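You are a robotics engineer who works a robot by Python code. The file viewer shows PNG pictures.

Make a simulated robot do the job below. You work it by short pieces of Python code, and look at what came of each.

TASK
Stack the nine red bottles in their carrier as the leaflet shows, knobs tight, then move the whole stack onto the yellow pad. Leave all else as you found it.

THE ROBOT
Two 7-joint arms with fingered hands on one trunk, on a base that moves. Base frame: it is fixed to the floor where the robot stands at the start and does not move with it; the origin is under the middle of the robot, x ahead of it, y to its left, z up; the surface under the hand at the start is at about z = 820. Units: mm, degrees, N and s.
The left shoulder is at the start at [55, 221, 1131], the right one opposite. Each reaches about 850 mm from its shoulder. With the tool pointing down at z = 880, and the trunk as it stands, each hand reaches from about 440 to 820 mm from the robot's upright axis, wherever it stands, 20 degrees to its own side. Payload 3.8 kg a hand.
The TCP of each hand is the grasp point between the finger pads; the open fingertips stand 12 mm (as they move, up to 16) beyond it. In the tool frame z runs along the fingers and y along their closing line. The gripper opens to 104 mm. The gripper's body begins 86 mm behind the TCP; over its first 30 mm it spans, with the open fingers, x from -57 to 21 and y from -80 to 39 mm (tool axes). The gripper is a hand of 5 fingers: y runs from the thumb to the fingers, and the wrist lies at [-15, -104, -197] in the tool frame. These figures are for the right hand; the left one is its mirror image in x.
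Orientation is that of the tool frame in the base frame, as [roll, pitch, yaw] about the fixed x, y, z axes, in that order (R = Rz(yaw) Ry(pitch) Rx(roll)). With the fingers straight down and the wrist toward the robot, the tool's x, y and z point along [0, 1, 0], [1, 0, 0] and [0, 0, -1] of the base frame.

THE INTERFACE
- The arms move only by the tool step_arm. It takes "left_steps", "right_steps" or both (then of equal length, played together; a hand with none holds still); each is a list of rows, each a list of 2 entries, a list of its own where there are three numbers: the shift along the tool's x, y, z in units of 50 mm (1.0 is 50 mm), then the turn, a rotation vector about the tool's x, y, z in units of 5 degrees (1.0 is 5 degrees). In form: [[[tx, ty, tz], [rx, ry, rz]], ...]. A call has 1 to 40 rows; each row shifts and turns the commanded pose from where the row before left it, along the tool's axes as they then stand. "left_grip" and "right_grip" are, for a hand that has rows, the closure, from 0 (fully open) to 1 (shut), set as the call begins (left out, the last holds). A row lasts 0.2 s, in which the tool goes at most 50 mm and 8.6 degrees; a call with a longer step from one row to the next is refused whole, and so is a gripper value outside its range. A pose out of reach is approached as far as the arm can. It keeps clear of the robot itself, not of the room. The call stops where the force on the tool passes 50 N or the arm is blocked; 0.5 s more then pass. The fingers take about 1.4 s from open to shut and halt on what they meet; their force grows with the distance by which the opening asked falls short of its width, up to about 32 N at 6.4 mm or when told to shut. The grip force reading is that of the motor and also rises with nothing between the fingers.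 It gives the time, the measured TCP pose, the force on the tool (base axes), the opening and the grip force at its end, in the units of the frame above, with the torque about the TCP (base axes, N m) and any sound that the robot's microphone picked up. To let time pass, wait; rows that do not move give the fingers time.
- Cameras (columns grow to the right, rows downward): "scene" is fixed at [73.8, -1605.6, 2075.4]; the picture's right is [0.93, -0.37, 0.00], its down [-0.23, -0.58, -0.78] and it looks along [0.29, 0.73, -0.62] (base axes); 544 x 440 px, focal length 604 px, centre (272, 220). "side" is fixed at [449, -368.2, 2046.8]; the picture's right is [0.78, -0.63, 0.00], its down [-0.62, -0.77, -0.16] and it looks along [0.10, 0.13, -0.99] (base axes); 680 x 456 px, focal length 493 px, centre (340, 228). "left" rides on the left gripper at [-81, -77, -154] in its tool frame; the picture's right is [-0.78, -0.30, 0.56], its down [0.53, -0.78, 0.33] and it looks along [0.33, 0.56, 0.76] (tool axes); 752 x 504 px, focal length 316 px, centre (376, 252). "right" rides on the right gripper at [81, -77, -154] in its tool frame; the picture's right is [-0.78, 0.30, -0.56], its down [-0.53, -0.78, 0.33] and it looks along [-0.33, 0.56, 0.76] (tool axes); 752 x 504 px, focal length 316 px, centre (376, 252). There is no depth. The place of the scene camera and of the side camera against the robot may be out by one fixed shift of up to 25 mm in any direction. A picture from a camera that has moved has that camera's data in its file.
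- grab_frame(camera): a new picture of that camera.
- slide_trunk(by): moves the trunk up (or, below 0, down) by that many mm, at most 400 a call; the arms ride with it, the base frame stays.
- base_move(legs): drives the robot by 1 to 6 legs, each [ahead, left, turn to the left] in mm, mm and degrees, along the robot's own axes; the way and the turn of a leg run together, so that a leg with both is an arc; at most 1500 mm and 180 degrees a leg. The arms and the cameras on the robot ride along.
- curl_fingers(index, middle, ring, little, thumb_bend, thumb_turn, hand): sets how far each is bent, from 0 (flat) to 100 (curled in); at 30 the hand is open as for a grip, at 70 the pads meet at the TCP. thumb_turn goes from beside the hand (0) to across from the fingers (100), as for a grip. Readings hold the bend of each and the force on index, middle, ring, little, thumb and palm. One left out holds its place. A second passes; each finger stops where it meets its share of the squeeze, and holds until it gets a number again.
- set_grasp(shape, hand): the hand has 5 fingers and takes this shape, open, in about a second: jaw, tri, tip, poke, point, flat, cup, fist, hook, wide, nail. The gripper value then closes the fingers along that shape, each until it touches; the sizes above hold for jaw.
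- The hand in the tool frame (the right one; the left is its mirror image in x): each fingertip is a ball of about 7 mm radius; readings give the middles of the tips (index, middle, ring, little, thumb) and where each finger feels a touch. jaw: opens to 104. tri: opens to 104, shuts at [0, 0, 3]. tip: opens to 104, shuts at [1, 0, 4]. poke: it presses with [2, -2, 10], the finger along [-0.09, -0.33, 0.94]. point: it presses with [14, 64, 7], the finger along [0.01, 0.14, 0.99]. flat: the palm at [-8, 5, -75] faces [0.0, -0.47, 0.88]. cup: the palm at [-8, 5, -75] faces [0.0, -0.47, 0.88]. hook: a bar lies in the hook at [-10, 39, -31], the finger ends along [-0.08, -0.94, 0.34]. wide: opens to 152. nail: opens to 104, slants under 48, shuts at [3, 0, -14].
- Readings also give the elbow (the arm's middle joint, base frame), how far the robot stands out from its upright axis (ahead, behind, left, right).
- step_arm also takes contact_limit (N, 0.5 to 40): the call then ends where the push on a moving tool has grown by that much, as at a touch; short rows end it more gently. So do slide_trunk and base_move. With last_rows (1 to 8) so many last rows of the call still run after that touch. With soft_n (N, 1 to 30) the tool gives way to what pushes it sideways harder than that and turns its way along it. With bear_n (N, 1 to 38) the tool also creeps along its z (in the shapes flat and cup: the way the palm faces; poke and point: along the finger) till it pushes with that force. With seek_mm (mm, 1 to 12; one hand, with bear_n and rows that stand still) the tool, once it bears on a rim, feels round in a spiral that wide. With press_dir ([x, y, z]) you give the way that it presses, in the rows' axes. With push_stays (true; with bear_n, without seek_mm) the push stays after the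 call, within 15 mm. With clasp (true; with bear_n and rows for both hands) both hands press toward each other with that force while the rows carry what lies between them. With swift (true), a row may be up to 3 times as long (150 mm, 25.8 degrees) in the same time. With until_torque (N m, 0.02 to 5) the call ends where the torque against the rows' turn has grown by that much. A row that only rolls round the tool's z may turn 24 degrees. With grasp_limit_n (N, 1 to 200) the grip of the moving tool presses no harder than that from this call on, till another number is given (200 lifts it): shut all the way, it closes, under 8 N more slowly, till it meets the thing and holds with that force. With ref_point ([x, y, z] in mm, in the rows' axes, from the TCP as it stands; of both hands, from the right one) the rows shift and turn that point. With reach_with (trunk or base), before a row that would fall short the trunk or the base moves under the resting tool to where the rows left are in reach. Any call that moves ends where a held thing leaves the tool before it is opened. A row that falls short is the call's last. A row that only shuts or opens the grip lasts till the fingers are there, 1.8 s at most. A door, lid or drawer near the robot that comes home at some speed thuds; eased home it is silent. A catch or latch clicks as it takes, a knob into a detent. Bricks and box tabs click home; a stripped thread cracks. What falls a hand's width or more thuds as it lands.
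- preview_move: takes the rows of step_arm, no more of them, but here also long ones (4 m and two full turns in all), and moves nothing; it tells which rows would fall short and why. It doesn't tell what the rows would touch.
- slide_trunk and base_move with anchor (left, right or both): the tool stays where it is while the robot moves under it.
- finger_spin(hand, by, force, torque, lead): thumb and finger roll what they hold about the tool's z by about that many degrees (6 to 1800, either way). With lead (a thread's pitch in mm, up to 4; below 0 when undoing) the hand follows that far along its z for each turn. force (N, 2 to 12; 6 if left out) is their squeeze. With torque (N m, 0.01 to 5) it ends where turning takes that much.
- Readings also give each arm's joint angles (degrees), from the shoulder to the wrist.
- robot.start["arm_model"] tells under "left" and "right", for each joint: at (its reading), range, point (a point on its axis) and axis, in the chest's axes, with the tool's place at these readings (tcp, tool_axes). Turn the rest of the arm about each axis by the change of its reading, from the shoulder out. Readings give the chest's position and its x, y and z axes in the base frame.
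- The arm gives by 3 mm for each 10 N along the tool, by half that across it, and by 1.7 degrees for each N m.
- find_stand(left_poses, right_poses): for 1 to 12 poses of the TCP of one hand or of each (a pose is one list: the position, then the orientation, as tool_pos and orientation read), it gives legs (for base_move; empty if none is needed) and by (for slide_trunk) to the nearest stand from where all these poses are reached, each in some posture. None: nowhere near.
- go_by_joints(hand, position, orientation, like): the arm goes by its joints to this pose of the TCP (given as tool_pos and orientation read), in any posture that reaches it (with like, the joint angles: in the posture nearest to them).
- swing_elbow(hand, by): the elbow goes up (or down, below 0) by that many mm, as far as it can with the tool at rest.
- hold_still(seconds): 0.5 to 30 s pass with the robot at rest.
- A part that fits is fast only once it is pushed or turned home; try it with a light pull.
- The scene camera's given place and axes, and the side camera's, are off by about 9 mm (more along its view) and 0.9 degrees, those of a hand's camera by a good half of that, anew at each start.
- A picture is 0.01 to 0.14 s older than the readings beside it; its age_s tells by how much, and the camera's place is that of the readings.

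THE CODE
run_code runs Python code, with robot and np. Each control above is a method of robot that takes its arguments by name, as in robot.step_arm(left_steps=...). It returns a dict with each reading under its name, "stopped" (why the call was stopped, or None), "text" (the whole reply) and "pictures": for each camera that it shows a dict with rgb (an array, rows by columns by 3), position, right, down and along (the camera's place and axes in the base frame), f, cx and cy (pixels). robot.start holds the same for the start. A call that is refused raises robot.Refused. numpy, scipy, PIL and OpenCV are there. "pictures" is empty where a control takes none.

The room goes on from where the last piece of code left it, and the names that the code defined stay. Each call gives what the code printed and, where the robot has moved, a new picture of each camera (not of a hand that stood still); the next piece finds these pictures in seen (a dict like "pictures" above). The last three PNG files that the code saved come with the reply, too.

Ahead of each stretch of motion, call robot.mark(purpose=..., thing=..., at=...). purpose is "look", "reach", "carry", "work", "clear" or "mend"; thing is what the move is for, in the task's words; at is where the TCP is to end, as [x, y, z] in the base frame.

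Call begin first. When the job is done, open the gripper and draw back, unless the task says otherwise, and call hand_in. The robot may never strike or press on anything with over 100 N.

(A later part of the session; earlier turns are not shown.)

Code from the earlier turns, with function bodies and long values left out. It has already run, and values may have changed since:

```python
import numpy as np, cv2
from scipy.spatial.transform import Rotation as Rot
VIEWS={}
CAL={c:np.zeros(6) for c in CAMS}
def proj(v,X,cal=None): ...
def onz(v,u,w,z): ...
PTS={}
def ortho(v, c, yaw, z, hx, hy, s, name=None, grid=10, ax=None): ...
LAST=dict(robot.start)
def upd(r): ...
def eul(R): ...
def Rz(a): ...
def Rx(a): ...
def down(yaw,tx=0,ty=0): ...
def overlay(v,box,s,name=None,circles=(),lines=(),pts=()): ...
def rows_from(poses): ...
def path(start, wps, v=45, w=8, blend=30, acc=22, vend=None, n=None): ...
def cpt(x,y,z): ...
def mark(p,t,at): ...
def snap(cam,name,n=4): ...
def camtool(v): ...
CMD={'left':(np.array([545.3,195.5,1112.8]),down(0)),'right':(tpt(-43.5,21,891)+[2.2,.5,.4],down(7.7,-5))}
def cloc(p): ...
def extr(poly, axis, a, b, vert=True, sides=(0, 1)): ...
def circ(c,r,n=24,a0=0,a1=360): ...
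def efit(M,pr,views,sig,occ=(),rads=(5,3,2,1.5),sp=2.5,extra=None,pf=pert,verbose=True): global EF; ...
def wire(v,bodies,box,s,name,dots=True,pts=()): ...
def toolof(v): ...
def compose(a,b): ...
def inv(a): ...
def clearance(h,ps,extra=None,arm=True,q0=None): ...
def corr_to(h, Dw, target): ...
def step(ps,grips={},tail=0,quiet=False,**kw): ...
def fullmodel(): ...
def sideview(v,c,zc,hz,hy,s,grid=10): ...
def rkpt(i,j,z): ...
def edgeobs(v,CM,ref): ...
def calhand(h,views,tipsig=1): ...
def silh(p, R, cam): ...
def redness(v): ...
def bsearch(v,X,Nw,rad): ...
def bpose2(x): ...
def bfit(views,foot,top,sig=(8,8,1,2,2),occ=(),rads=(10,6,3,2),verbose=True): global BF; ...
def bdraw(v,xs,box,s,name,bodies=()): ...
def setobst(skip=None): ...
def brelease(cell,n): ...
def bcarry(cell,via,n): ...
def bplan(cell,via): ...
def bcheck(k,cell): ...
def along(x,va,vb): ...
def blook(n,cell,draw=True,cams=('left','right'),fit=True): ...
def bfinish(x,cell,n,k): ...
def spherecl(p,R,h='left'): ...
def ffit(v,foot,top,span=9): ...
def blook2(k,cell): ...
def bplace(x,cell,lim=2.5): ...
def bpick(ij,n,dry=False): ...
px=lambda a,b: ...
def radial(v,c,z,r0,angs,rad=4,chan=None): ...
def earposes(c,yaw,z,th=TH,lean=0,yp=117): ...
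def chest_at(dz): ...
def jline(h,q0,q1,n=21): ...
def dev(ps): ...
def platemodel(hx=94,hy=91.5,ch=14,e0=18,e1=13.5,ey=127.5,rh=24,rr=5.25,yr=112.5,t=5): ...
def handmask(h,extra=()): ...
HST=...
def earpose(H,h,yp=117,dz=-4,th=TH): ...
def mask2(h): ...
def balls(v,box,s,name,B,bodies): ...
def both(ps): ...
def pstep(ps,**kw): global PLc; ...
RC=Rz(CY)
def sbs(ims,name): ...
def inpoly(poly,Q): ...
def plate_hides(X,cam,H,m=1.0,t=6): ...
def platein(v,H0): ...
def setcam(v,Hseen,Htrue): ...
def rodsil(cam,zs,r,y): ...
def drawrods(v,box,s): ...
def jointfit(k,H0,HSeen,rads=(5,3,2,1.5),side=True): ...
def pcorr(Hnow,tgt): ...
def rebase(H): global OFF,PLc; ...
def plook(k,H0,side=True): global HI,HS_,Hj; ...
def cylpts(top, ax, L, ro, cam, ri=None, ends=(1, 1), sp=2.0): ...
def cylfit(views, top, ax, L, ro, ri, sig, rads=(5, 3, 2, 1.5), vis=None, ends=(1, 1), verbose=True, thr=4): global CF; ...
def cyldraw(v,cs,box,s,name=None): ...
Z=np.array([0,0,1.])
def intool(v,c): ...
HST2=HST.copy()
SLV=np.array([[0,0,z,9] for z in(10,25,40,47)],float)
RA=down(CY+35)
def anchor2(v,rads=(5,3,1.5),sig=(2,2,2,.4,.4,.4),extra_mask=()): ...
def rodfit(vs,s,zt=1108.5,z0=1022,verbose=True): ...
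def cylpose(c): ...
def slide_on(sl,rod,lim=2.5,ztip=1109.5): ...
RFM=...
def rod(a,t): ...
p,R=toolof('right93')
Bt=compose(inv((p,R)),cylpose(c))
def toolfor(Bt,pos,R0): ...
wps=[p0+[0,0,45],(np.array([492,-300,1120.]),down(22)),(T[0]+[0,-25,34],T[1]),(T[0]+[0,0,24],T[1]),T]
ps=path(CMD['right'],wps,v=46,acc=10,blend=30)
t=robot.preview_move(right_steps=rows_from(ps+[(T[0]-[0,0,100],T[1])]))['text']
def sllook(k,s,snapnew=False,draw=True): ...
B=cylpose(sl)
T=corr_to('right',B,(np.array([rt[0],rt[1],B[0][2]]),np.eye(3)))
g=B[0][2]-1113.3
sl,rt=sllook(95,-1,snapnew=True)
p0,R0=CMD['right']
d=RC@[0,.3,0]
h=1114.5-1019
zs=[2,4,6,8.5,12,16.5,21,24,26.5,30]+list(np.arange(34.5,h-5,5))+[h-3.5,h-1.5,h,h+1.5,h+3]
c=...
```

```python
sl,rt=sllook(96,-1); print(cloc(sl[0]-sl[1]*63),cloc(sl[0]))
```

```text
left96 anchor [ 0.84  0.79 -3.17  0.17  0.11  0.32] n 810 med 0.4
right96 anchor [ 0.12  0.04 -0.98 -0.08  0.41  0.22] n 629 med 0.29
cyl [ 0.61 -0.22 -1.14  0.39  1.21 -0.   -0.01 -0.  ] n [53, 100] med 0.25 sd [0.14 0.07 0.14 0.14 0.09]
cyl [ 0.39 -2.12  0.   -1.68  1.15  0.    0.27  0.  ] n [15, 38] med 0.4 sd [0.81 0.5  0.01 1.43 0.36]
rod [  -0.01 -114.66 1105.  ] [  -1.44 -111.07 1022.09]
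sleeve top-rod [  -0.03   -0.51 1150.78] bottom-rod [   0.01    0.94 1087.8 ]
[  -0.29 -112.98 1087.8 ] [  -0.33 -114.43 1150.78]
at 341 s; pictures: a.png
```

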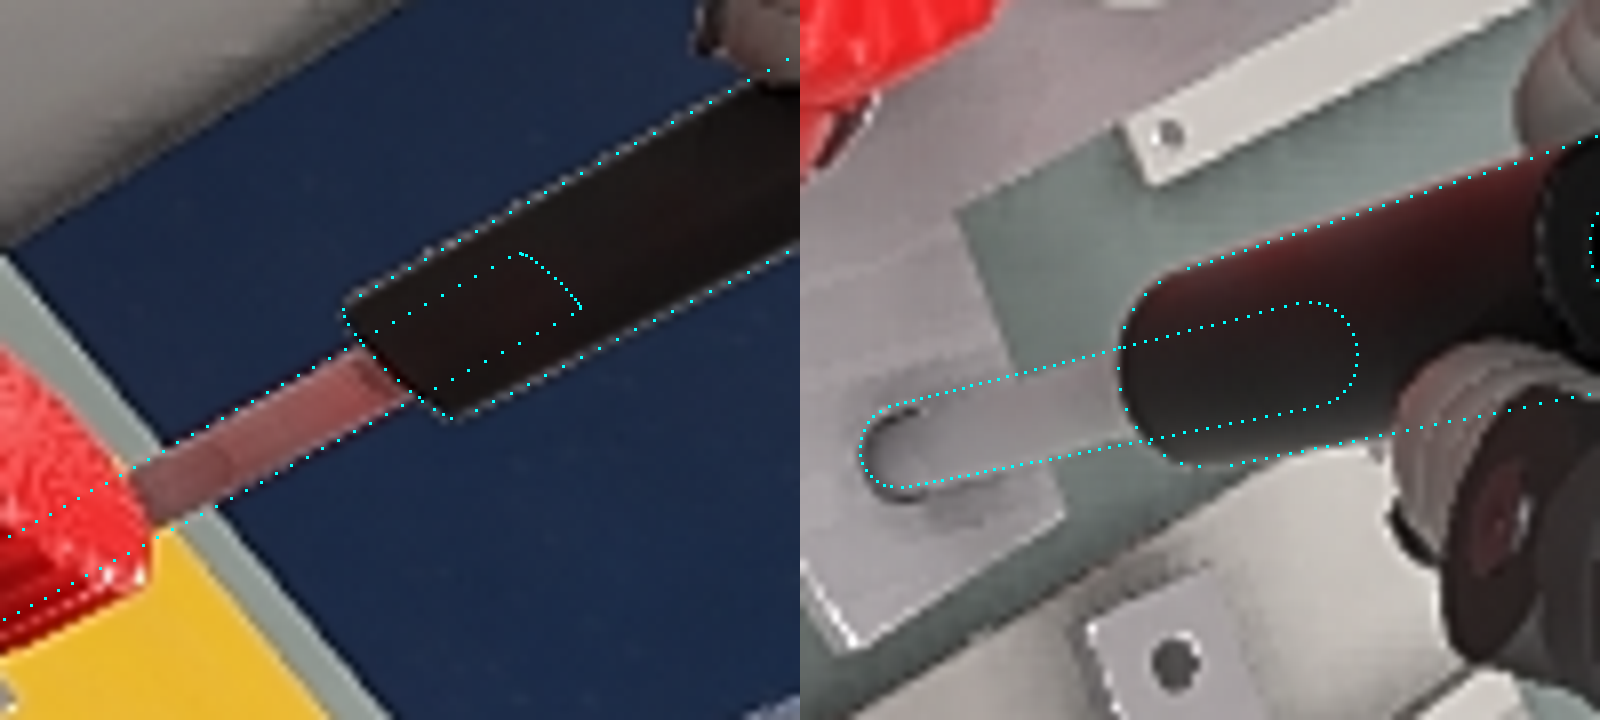

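```python
p0,R0=CMD['right']; d=RC@[0,1.5,0]; h=1087.8-1019+.5
zs=[0,1,2.5,5,8.5]+list(np.arange(13,h-5,5))+[h-3.5,h-1.5,h,h+1.5,h+3]
r=step({'right':[CMD['right']]+[(p0+d-[0,0,z],R0) for z in zs]},contact_limit=3); print('went',round(p0[2]-CMD['right'][0][2],1),'of',round(h,1))
for c in('left','right'): snap(c,c+'97',3)
sbs([overlay('left97',(590,220,752,350),6),overlay('right97',(290,260,430,390),6)],'a.png')
```

```text
t 345.3 stopped: stopped in row 20 (right hand): the force on the tool changed by as much as was asked; the commanded pose now lies on the row's line, as far along as the tool got
right [487.2, -130.1, 1073.5] [179.2, 1.8, 135.8] F [-1.1, -0.7, 0.8] T [0.01, 0.0, 0.01] gap 13.7 ff [6.2, 0.0, 0.0, 0.1, 6.7, 0.0] err [-0.6  1.5  2.5] rows 21 q [ 53  47 -40 112  68 -78   2]
went 69.8 of 69.3
at 345 s; pictures: scene, right, side, a.png
```

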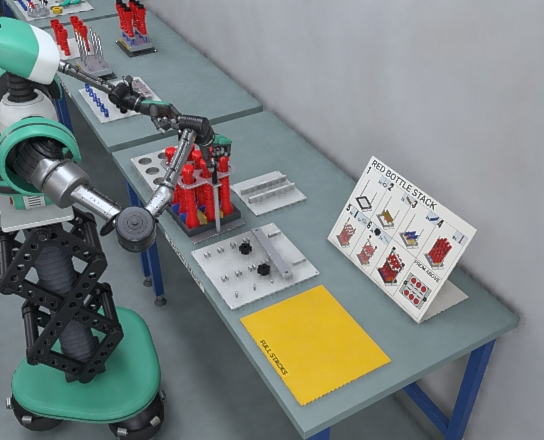

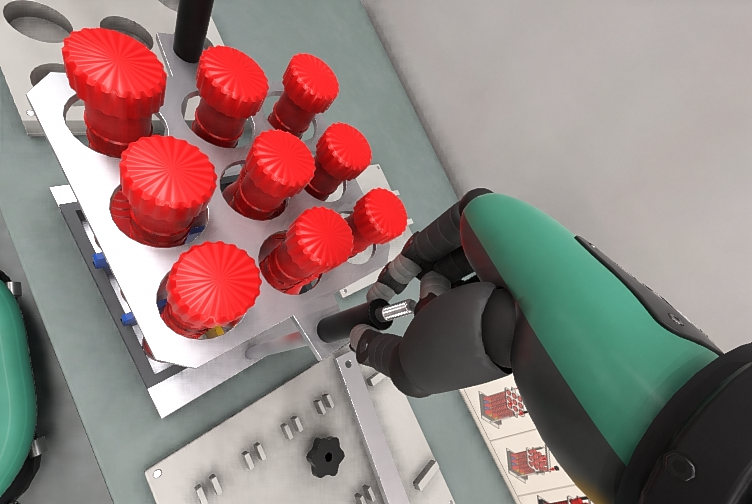

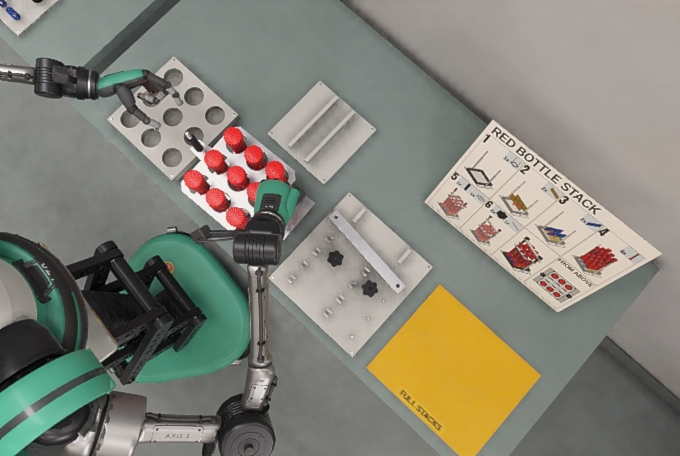

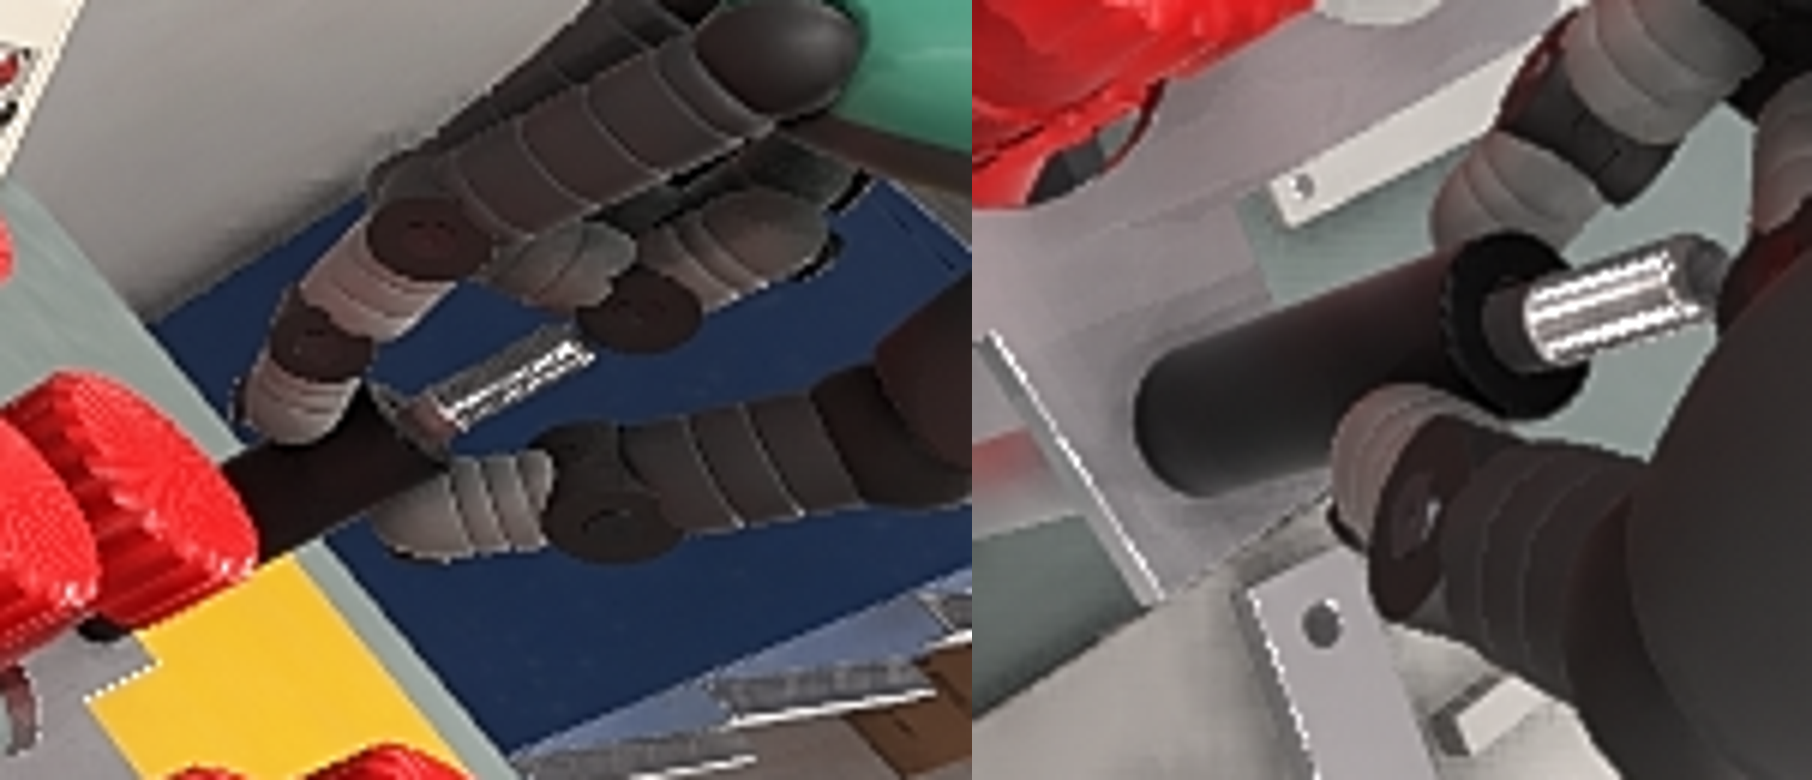

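```python
def barmodel(L=250,W=28,t=12,rh=4.6,yr=112.5):
    poly=[(W/2,L/2),(-W/2,L/2),(-W/2,-L/2),(W/2,-L/2)]; E=extr(poly,2,0,-t)
    for s in(1,-1): E+=circ([0,s*yr,0],rh,12)
    return dict(E=E,B=[((-W/2,-L/2,-t),(W/2,L/2,0))],minL=0)
BC=(PTS['barL']+PTS['barR'])/2; d=PTS['barL']-PTS['barR']; BY=np.degrees(np.arctan2(-d[0],d[1])); print(BC,BY)
ortho('right91',BC,BY,842,90,150,4,'a.png')
BAR=barmodel(); VIEWS['right91']['mask']=[]
BP=efit(BAR,(BC,Rz(BY)),['right91'],(3,3,2,.3,.3,1),rads=(4,3,2)); print(BP[0],eul(BP[1]))
sbs([wire('right91',[(BAR,BP)],(70,5,170,95),8,'b.png'),wire('right91',[(BAR,BP)],(305,170,405,260),8,'b.png')],'b.png')
```

```text
[ 600.59 -300.28  841.41] 2.15560859653975
fit [ 1.68 -1.04  1.86 -0.47 -0.29  0.74] n 287 med px 0.35 sd [0.35 0.4  0.45 0.28 0.22 0.22]
[ 602.27 -301.32  843.27] [-0.48 -0.27  2.89]
at 345 s; pictures: a.png, b.png
```

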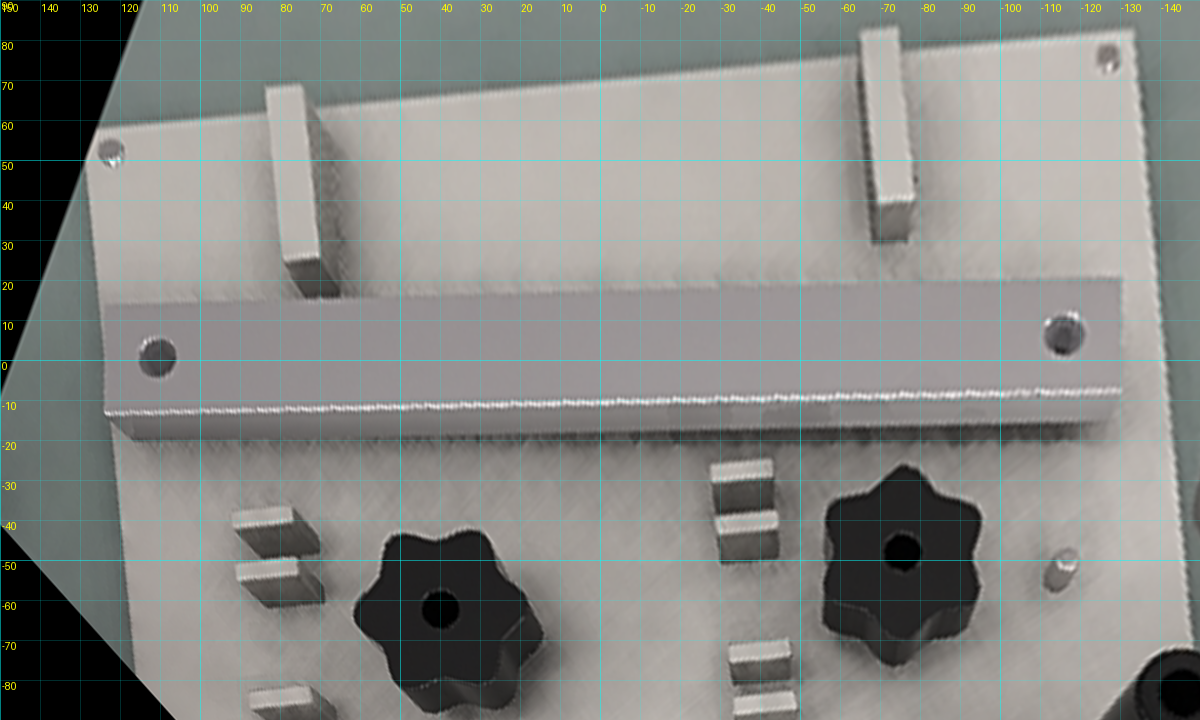

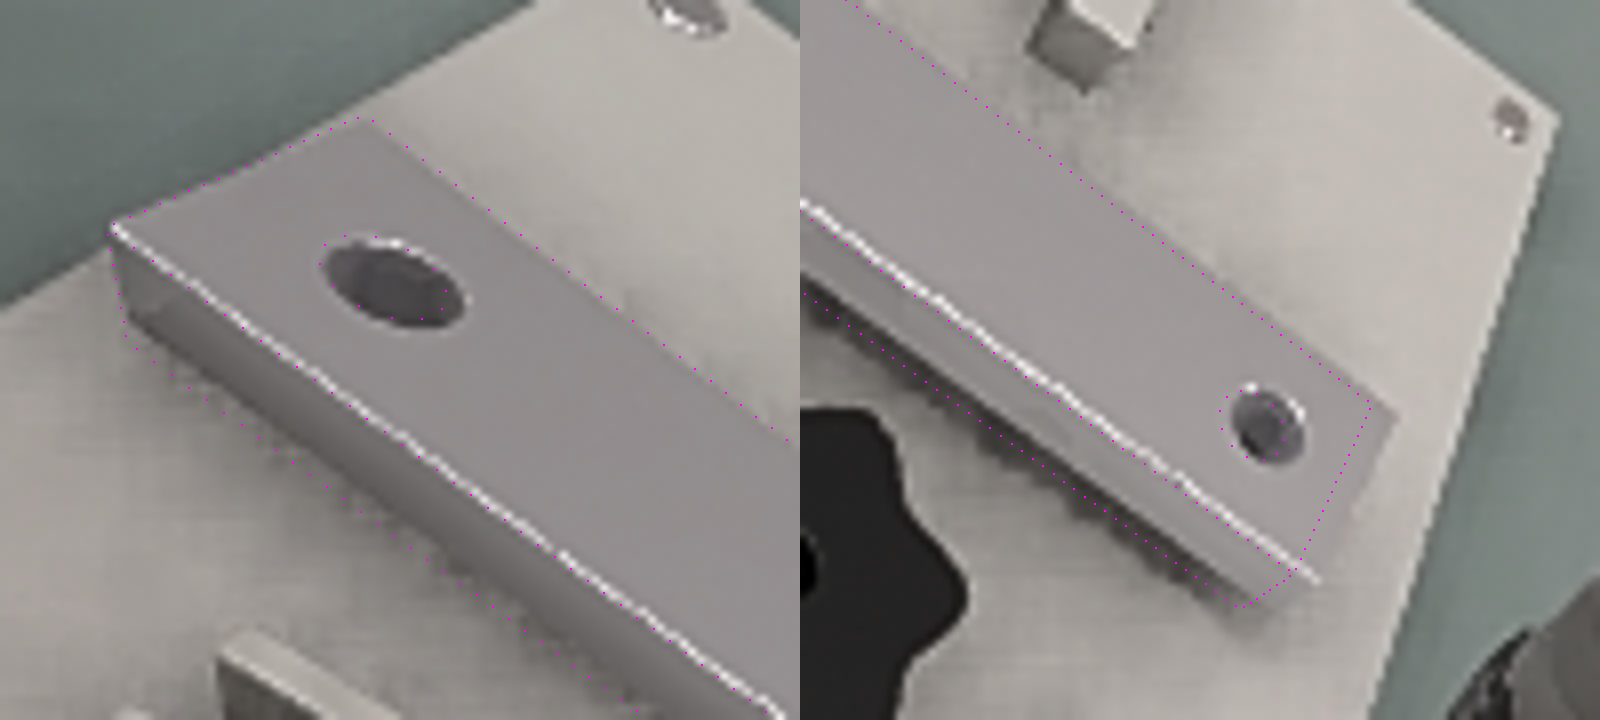

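```python
BAR=barmodel(253,28,10,4.9); B0=(np.array([604,-303.,842.]),Rz(3.5))
for v in('right91','right79','right83','right86'):
    VIEWS[v]['mask']=[]; BP=efit(BAR,B0,[v],(3,3,2,.3,.3,1),rads=(5,3,2,1.2)); print(v,BP[0].round(1),np.round(eul(BP[1]),2))
    if v=='right91': BP91=BP
sbs([wire('right91',[(BAR,BP91)],(70,5,170,95),8,'b.png'),wire('right91',[(BAR,BP91)],(305,170,405,260),8,'b.png')],'b.png')
print(LAST['right_joint angles'],LAST['chest position'])
```

```text
fit [-1.61 -0.07  1.8  -0.42 -0.69 -0.31] n 324 med px 0.23 sd [0.23 0.28 0.28 0.25 0.22 0.2 ]
right91 [ 602.4 -303.1  843.8] [-0.46 -0.66  3.19]
fit [-1.25  1.01  1.67 -0.17 -0.63  0.34] n 337 med px 0.21 sd [0.33 0.27 0.35 0.26 0.22 0.24]
right79 [ 602.8 -302.   843.7] [-0.21 -0.62  3.84]
fit [-1.38 -0.19  0.87 -0.33 -0.68  0.38] n 334 med px 0.22 sd [0.33 0.28 0.3  0.26 0.21 0.27]
right83 [ 602.6 -303.2  842.9] [-0.37 -0.66  3.88]
fit [-1.64  1.8   1.36 -0.11 -0.66 -0.02] n 300 med px 0.25 sd [0.4  0.3  0.51 0.28 0.25 0.22]
right86 [ 602.4 -301.2  843.4] [-0.15 -0.65  3.48]
[53.2, 47.3, -40.2, 112.2, 67.6, -77.8, 2.3] [-16.4, 0.4, 1256.9]
at 345 s; pictures: b.png
```

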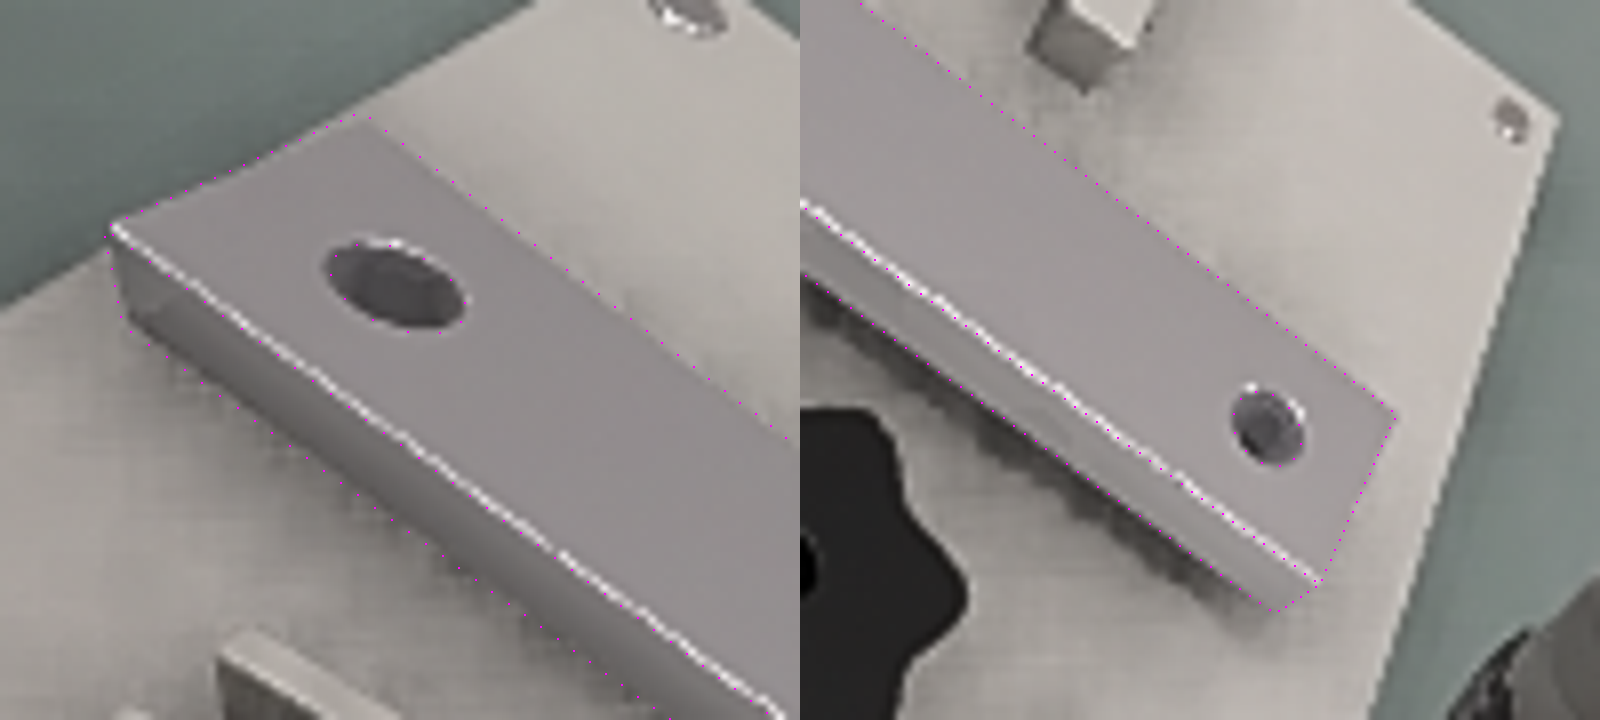

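```python
BP=(np.array([602.5,-302.5,842.]),Rz(3.6)); RB=down(3.6); HB=np.array([602.5,-302.5,885.])
p0,R0=CMD['right']
wps=[p0+[0,0,66],(np.array([540,-215,1125.]),down(28)),(HB+[-4,6,70],RB),(HB,RB)]
ps=[CMD['right'],(p0+[0,0,.6],R0)]+path((p0+[0,0,.6],R0),wps,v=46,acc=9,blend=26)[1:]
HS=HST; print(clearance('right',ps[3:])); t=robot.preview_move(right_steps=rows_from(ps+[(HB-[0,0,42],RB)]))['text']; print(t[:60]); assert t.startswith('every row')
mark('reach','handle bar, after letting go of sleeve 2',HB-[0,0,41])
r=step({'right':ps},{'right':.68},tail=0); assert r['stopped'] is None
r=upd(robot.set_grasp(shape='tri',hand='right')); print(r['right_fingertips'])
v=snap('right','right98',4); VIEWS[v]['mask']=[handmask('right')]
B=efit(BAR,BP,[v],(3,3,2,.3,.3,1),rads=(5,3,2,1.2)); print(B[0].round(1),np.round(eul(B[1]),2))
wire(v,[(BAR,B)],(80,60,520,460),3,'a.png');
```

```text
{'rodR': (14, 0, 3), 'c1-1': (43, 0, 0), 'c0-1': (42, 0, 0)}
every row is in reach
right fingertips at the last pose, as 
t 350.1 stopped: None
right [600.5, -303.5, 885.7] [-180.0, 0.4, 94.0] F [0.0, 0.4, -0.3] T [0.0, 0.0, 0.0] gap 33.2 ff [0.0, 0.1, 0.1, 0.0, 0.0, 0.0] err [-2.  -1.   0.7] rows 16 q [ 42  45 -43  79  44 -55  20]
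[[8.0, 56.4, 2.4], [-9.0, 53.8, 3.2], [-25.1, -6.5, -54.7], [-37.0, -8.0, -62.5], [-0.1, -58.7, 0.9]]
fit [-0.5   3.38 -3.48 -0.33 -0.32 -1.2 ] n 200 med px 0.18 sd [0.13 0.18 0.39 0.21 0.25 0.08]
[ 602.  -299.1  838.5] [-0.35 -0.3   2.4 ]
at 351 s; pictures: scene, right, side, a.png
```

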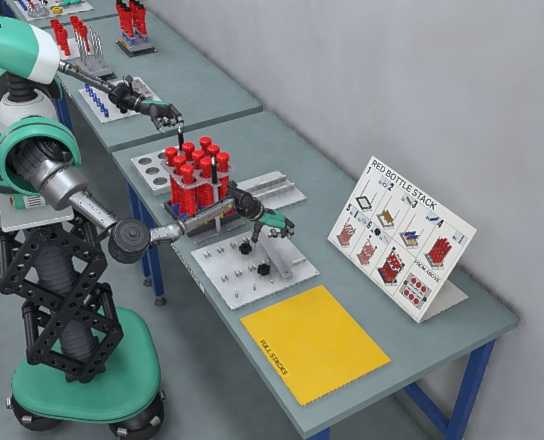

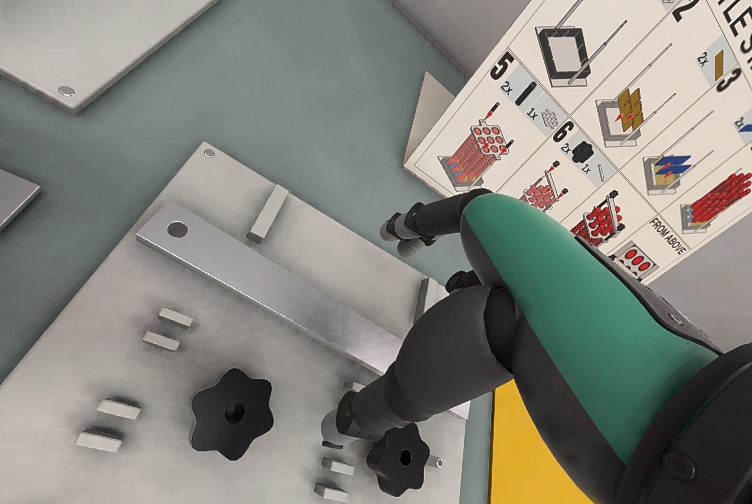

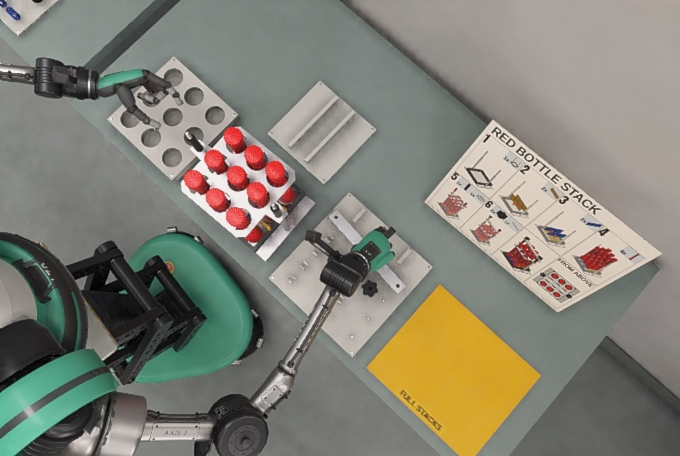

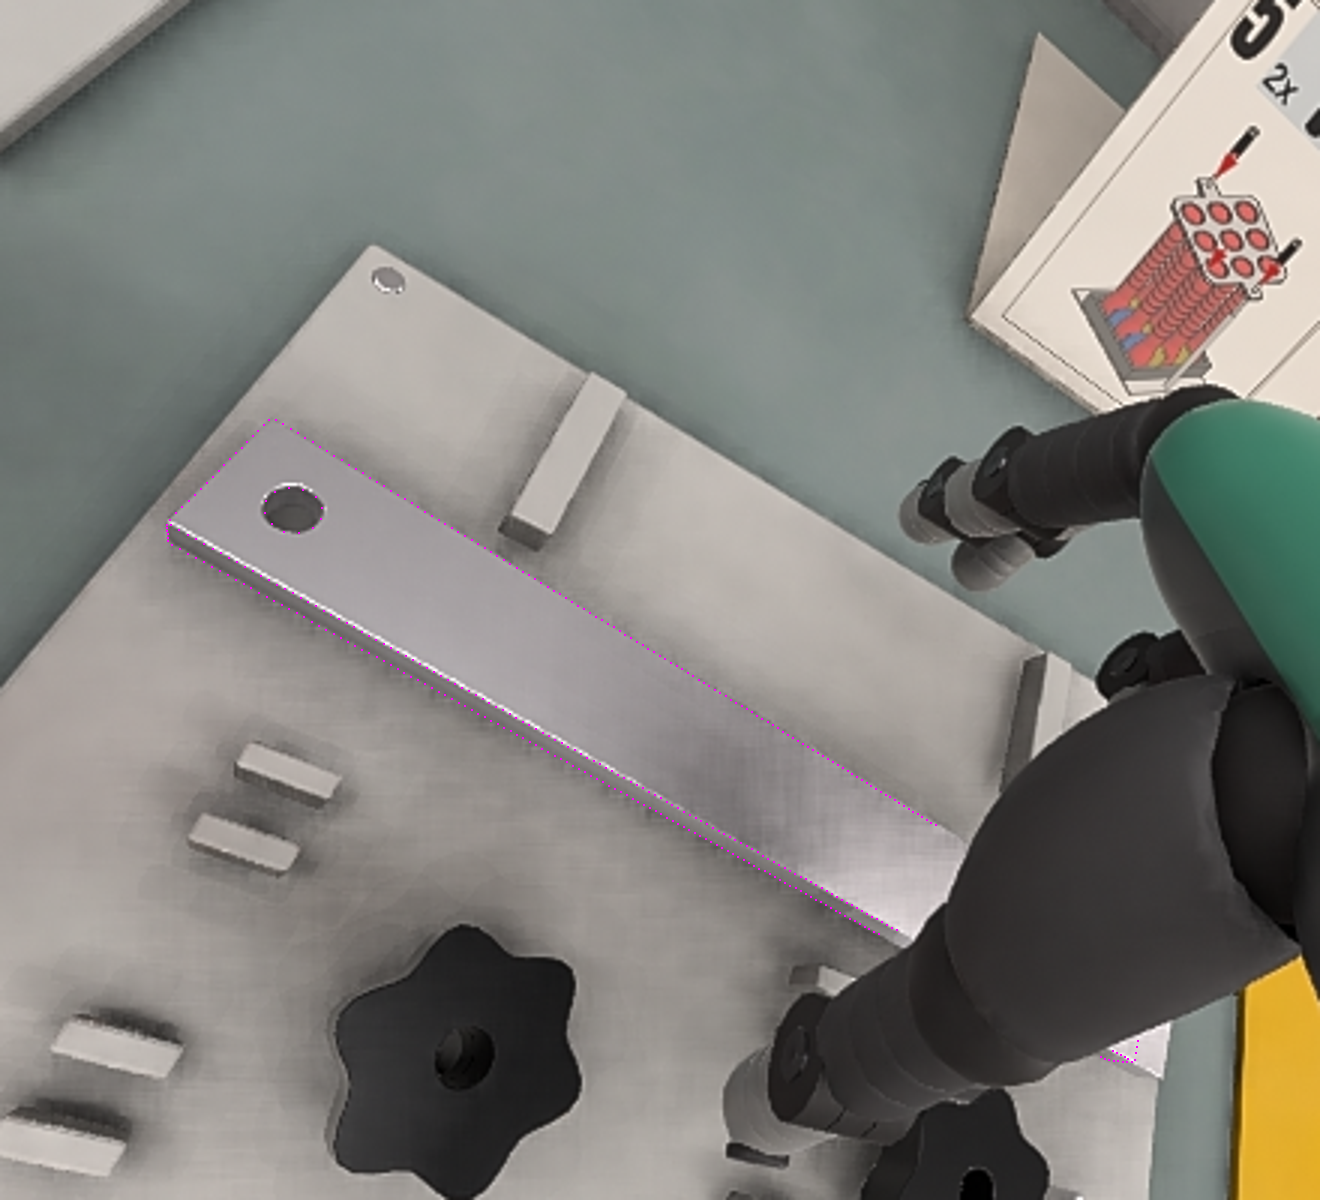

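```python
for W in(28,28.4,27.6):
    M=barmodel(253,W,10,4.9); B=efit(M,(np.array([601.5,-303.,843.]),Rz(2.8)),['right98'],(3,3,.3,.2,.3,1),rads=(4,3,2,1.2)); print(W,B[0].round(1),np.round(eul(B[1]),2))
B=efit(BAR,(np.array([601.5,-303.,843.]),Rz(2.8)),['right98'],(3,3,.3,.2,.3,1),rads=(4,3,2,1.2))
sbs([wire('right98',[(BAR,B)],(125,190,225,280),8,'b.png'),wire('right98',[(BAR,B)],(390,350,490,440),8,'b.png')],'b.png')
v=snap('side','side98',6); wire(v,[(BAR,BP)],(320,200,420,300),10,'a.png');
```

```text
fit [-0.57 -3.09 -0.39 -0.28 -0.09 -0.4 ] n 188 med px 0.25 sd [0.12 0.63 0.29 0.2  0.27 0.07]
28 [ 600.9 -306.1  842.6] [-0.29 -0.08  2.4 ]
fit [-0.48 -2.73 -0.1  -0.21 -0.16 -0.42] n 168 med px 0.23 sd [0.09 0.25 0.25 0.17 0.26 0.06]
28.4 [ 601.  -305.7  842.9] [-0.22 -0.15  2.38]
fit [-0.81 -2.64 -0.13 -0.34 -0.21 -0.41] n 184 med px 0.24 sd [0.12 0.63 0.28 0.19 0.26 0.07]
27.6 [ 600.7 -305.6  842.9] [-0.35 -0.19  2.39]
fit [-0.57 -3.09 -0.39 -0.28 -0.09 -0.4 ] n 188 med px 0.25 sd [0.12 0.63 0.29 0.2  0.27 0.07]
at 351 s; pictures: b.png, a.png
```

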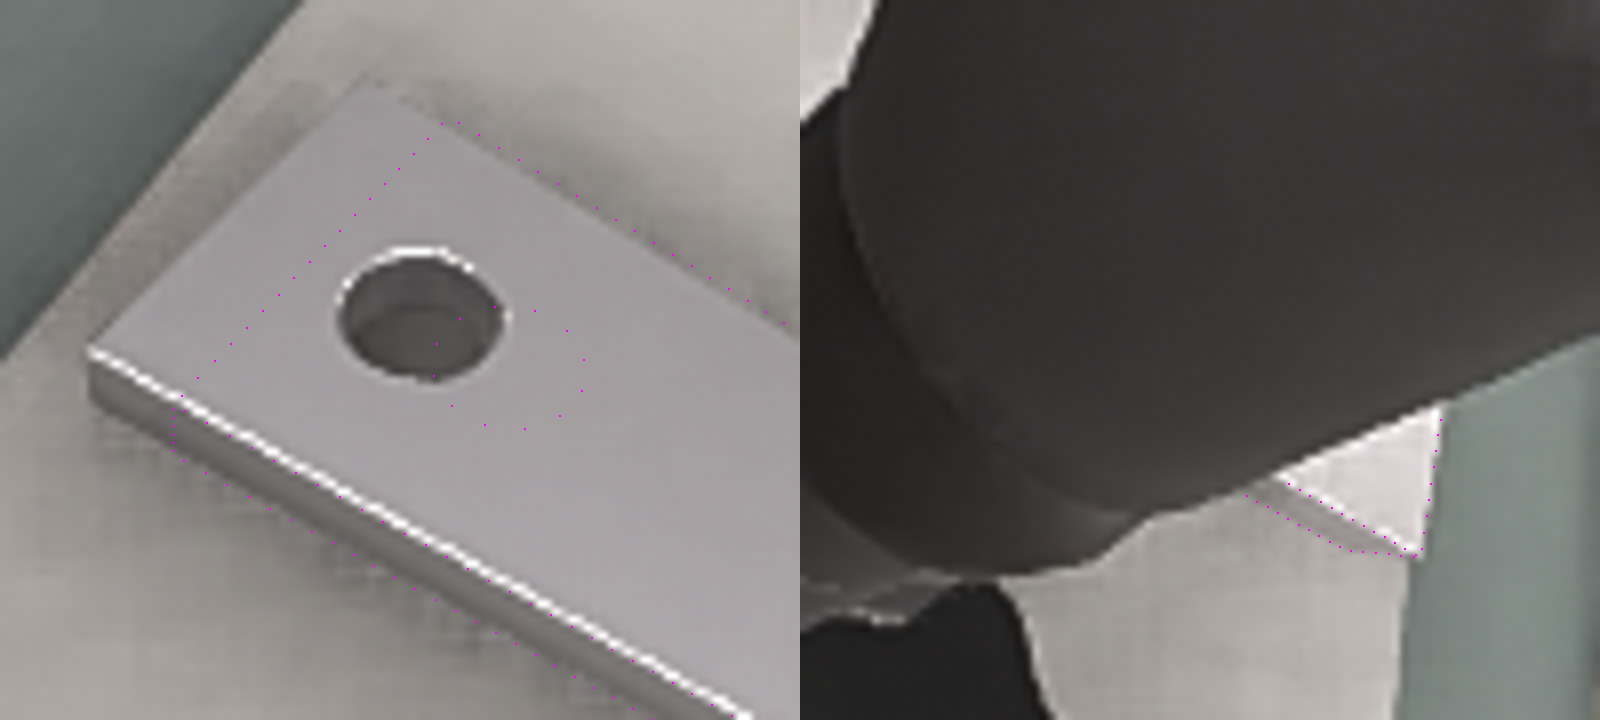

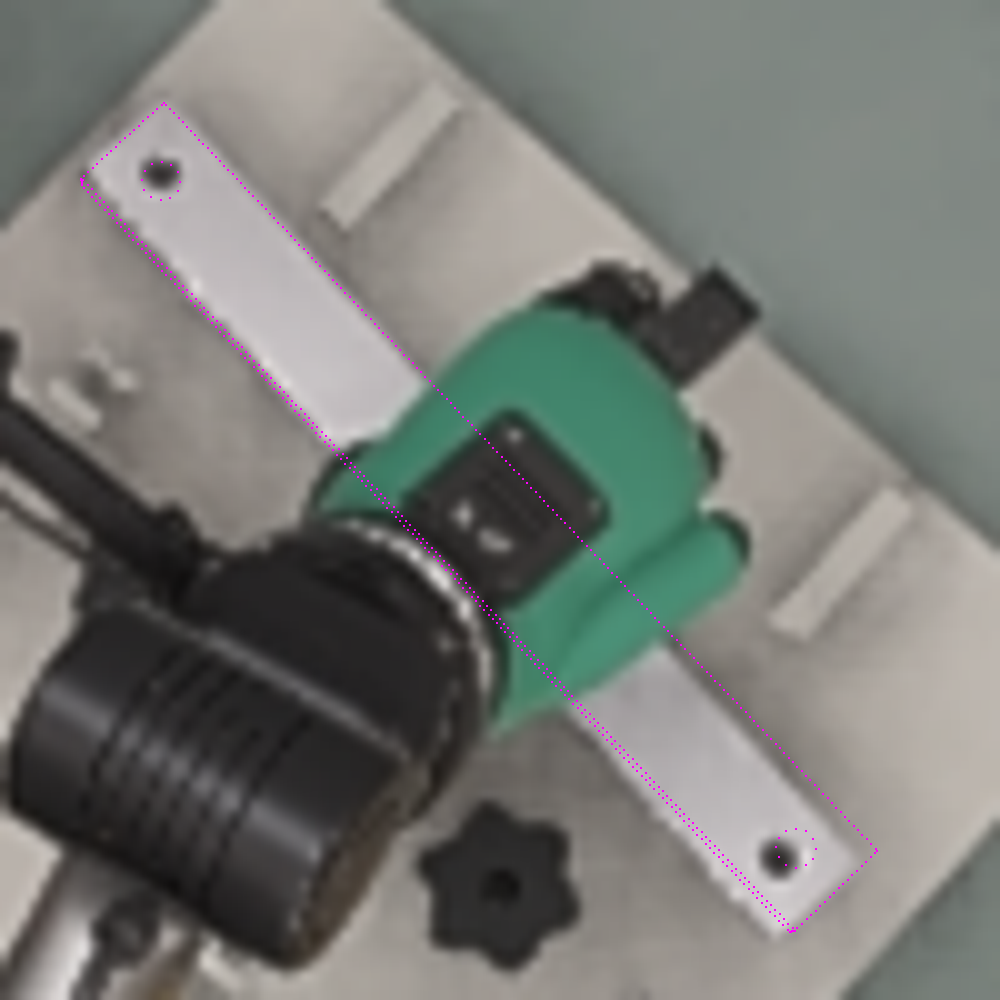

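```python
for z in(838,842,846):
    a=onz('right98',136.3,234.0,z); b=onz('right98',467.7,419.2,z); hl=onz('right98',177.8,229.6,z); f=onz('right98',171.5,199.8,z); print(z,a.round(1),b.round(1),np.linalg.norm(a-b).round(1),'hole',hl.round(1),'w',np.linalg.norm(a-f).round(1))
Bs=efit(BAR,(np.array([600.6,-300.3,842.]),Rz(2.2)),['side98'],(3,3,.01,.01,.01,1),rads=(2,1.5,1)); print(Bs[0],eul(Bs[1]))
print(CAL['right'], camtool('right98')[0], eul(camtool('right98')[1]))
B=efit(BAR,(np.array([600.8,-301.5,845.]),Rz(2.4)@Rx(-.5)),['right98'],(3,3,3,1,.3,1),rads=(7,5,3,2,1.2)); print(B[0].round(1),np.round(eul(B[1]),2))
sbs([wire('right98',[(BAR,B)],(125,190,225,280),8,'b.png'),wire('right98',[(BAR,B)],(390,350,490,440),8,'b.png')],'b.png')
```

```text
838 [ 583.  -173.6  838. ] [ 594.5 -438.7  838. ] 265.4 hole [ 597.4 -186.5  838. ] w 27.6
842 [ 581.8 -174.6  842. ] [ 593.1 -434.4  842. ] 260.0 hole [ 595.9 -187.3  842. ] w 27.1
846 [ 580.5 -175.6  846. ] [ 591.6 -430.1  846. ] 254.7 hole [ 594.4 -188.   846. ] w 26.5
fit [ 0.37 -1.04 -0.   -0.   -0.   -0.21] n 303 med px 0.21 sd [0.14 0.3  0.01 0.01 0.01 0.1 ]
[ 600.97 -301.34  842.  ] [-0.   -0.    1.99]
[ 0.92 -2.55  3.92 -0.26 -0.05  0.27] [ 600.6  -301.3   885.34] [-179.92    0.45   93.9 ]
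fit [-0.3   2.96 -2.02 -2.83 -0.19 -0.98] n 214 med px 0.2 sd [0.11 0.25 0.32 0.25 0.25 0.09]
[ 600.5 -298.5  843. ] [-3.33 -0.1   1.43]
at 351 s; pictures: b.png
```

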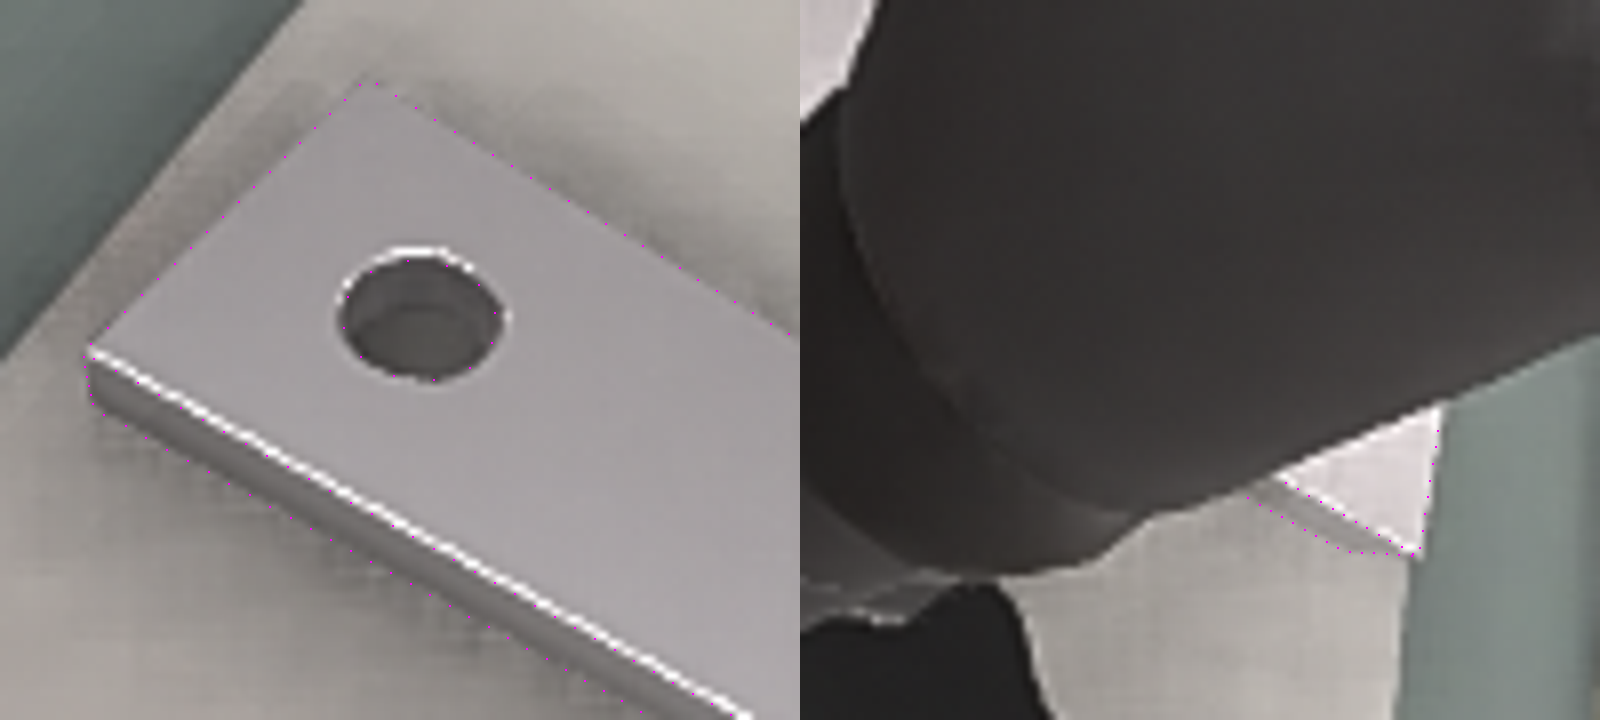

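```python
B0=(np.array([600.8,-300.,842.]),Rz(1.9)@Rx(-2.8))
for v in('right91','right79','right83','right86','right92','right98'):
    B=efit(BAR,B0,[v],(3,3,3,2,1,1),rads=(5,3,2,1.2),verbose=False); print(v,B[0].round(1),np.round(eul(B[1]),2))
B=efit(BAR,B0,['right91','right79','right83','right86','right92','right98','side98'],(3,3,3,2,1,1),rads=(5,3,2,1.5)); print(B[0].round(1),np.round(eul(B[1]),2),[(B[0]+B[1]@[0,s*126.5,-10]).round(1) for s in(1,-1)])
overlay('right92',(330,170,420,260),12,'a.png'); overlay('right80',(350,130,440,220),12,'b.png');
```

```text
right91 [ 601.7 -301.9  844.6] [-1.62 -1.02  2.28]
right79 [ 601.8 -301.   844.6] [-1.48 -1.05  2.66]
right83 [ 601.6 -302.   843.8] [-1.59 -1.    2.61]
right86 [ 601.5 -300.2  844.4] [-1.69 -1.59  2.33]
right92 [ 601.3 -301.9  843.6] [-1.74 -0.87  2.41]
right98 [ 600.6 -298.2  842.7] [-3.68 -0.63  1.34]
fit [-0.62 -0.99  3.73  0.65 -0.53  0.04] n 2081 med px 0.43 sd [0.07 0.1  0.09 0.07 0.19 0.05]
[ 600.2 -301.   845.7] [-2.17 -0.55  1.94] [array([ 596., -175.,  831.]), array([ 604.5, -427.7,  840.5])]
at 351 s; pictures: a.png, b.png
```

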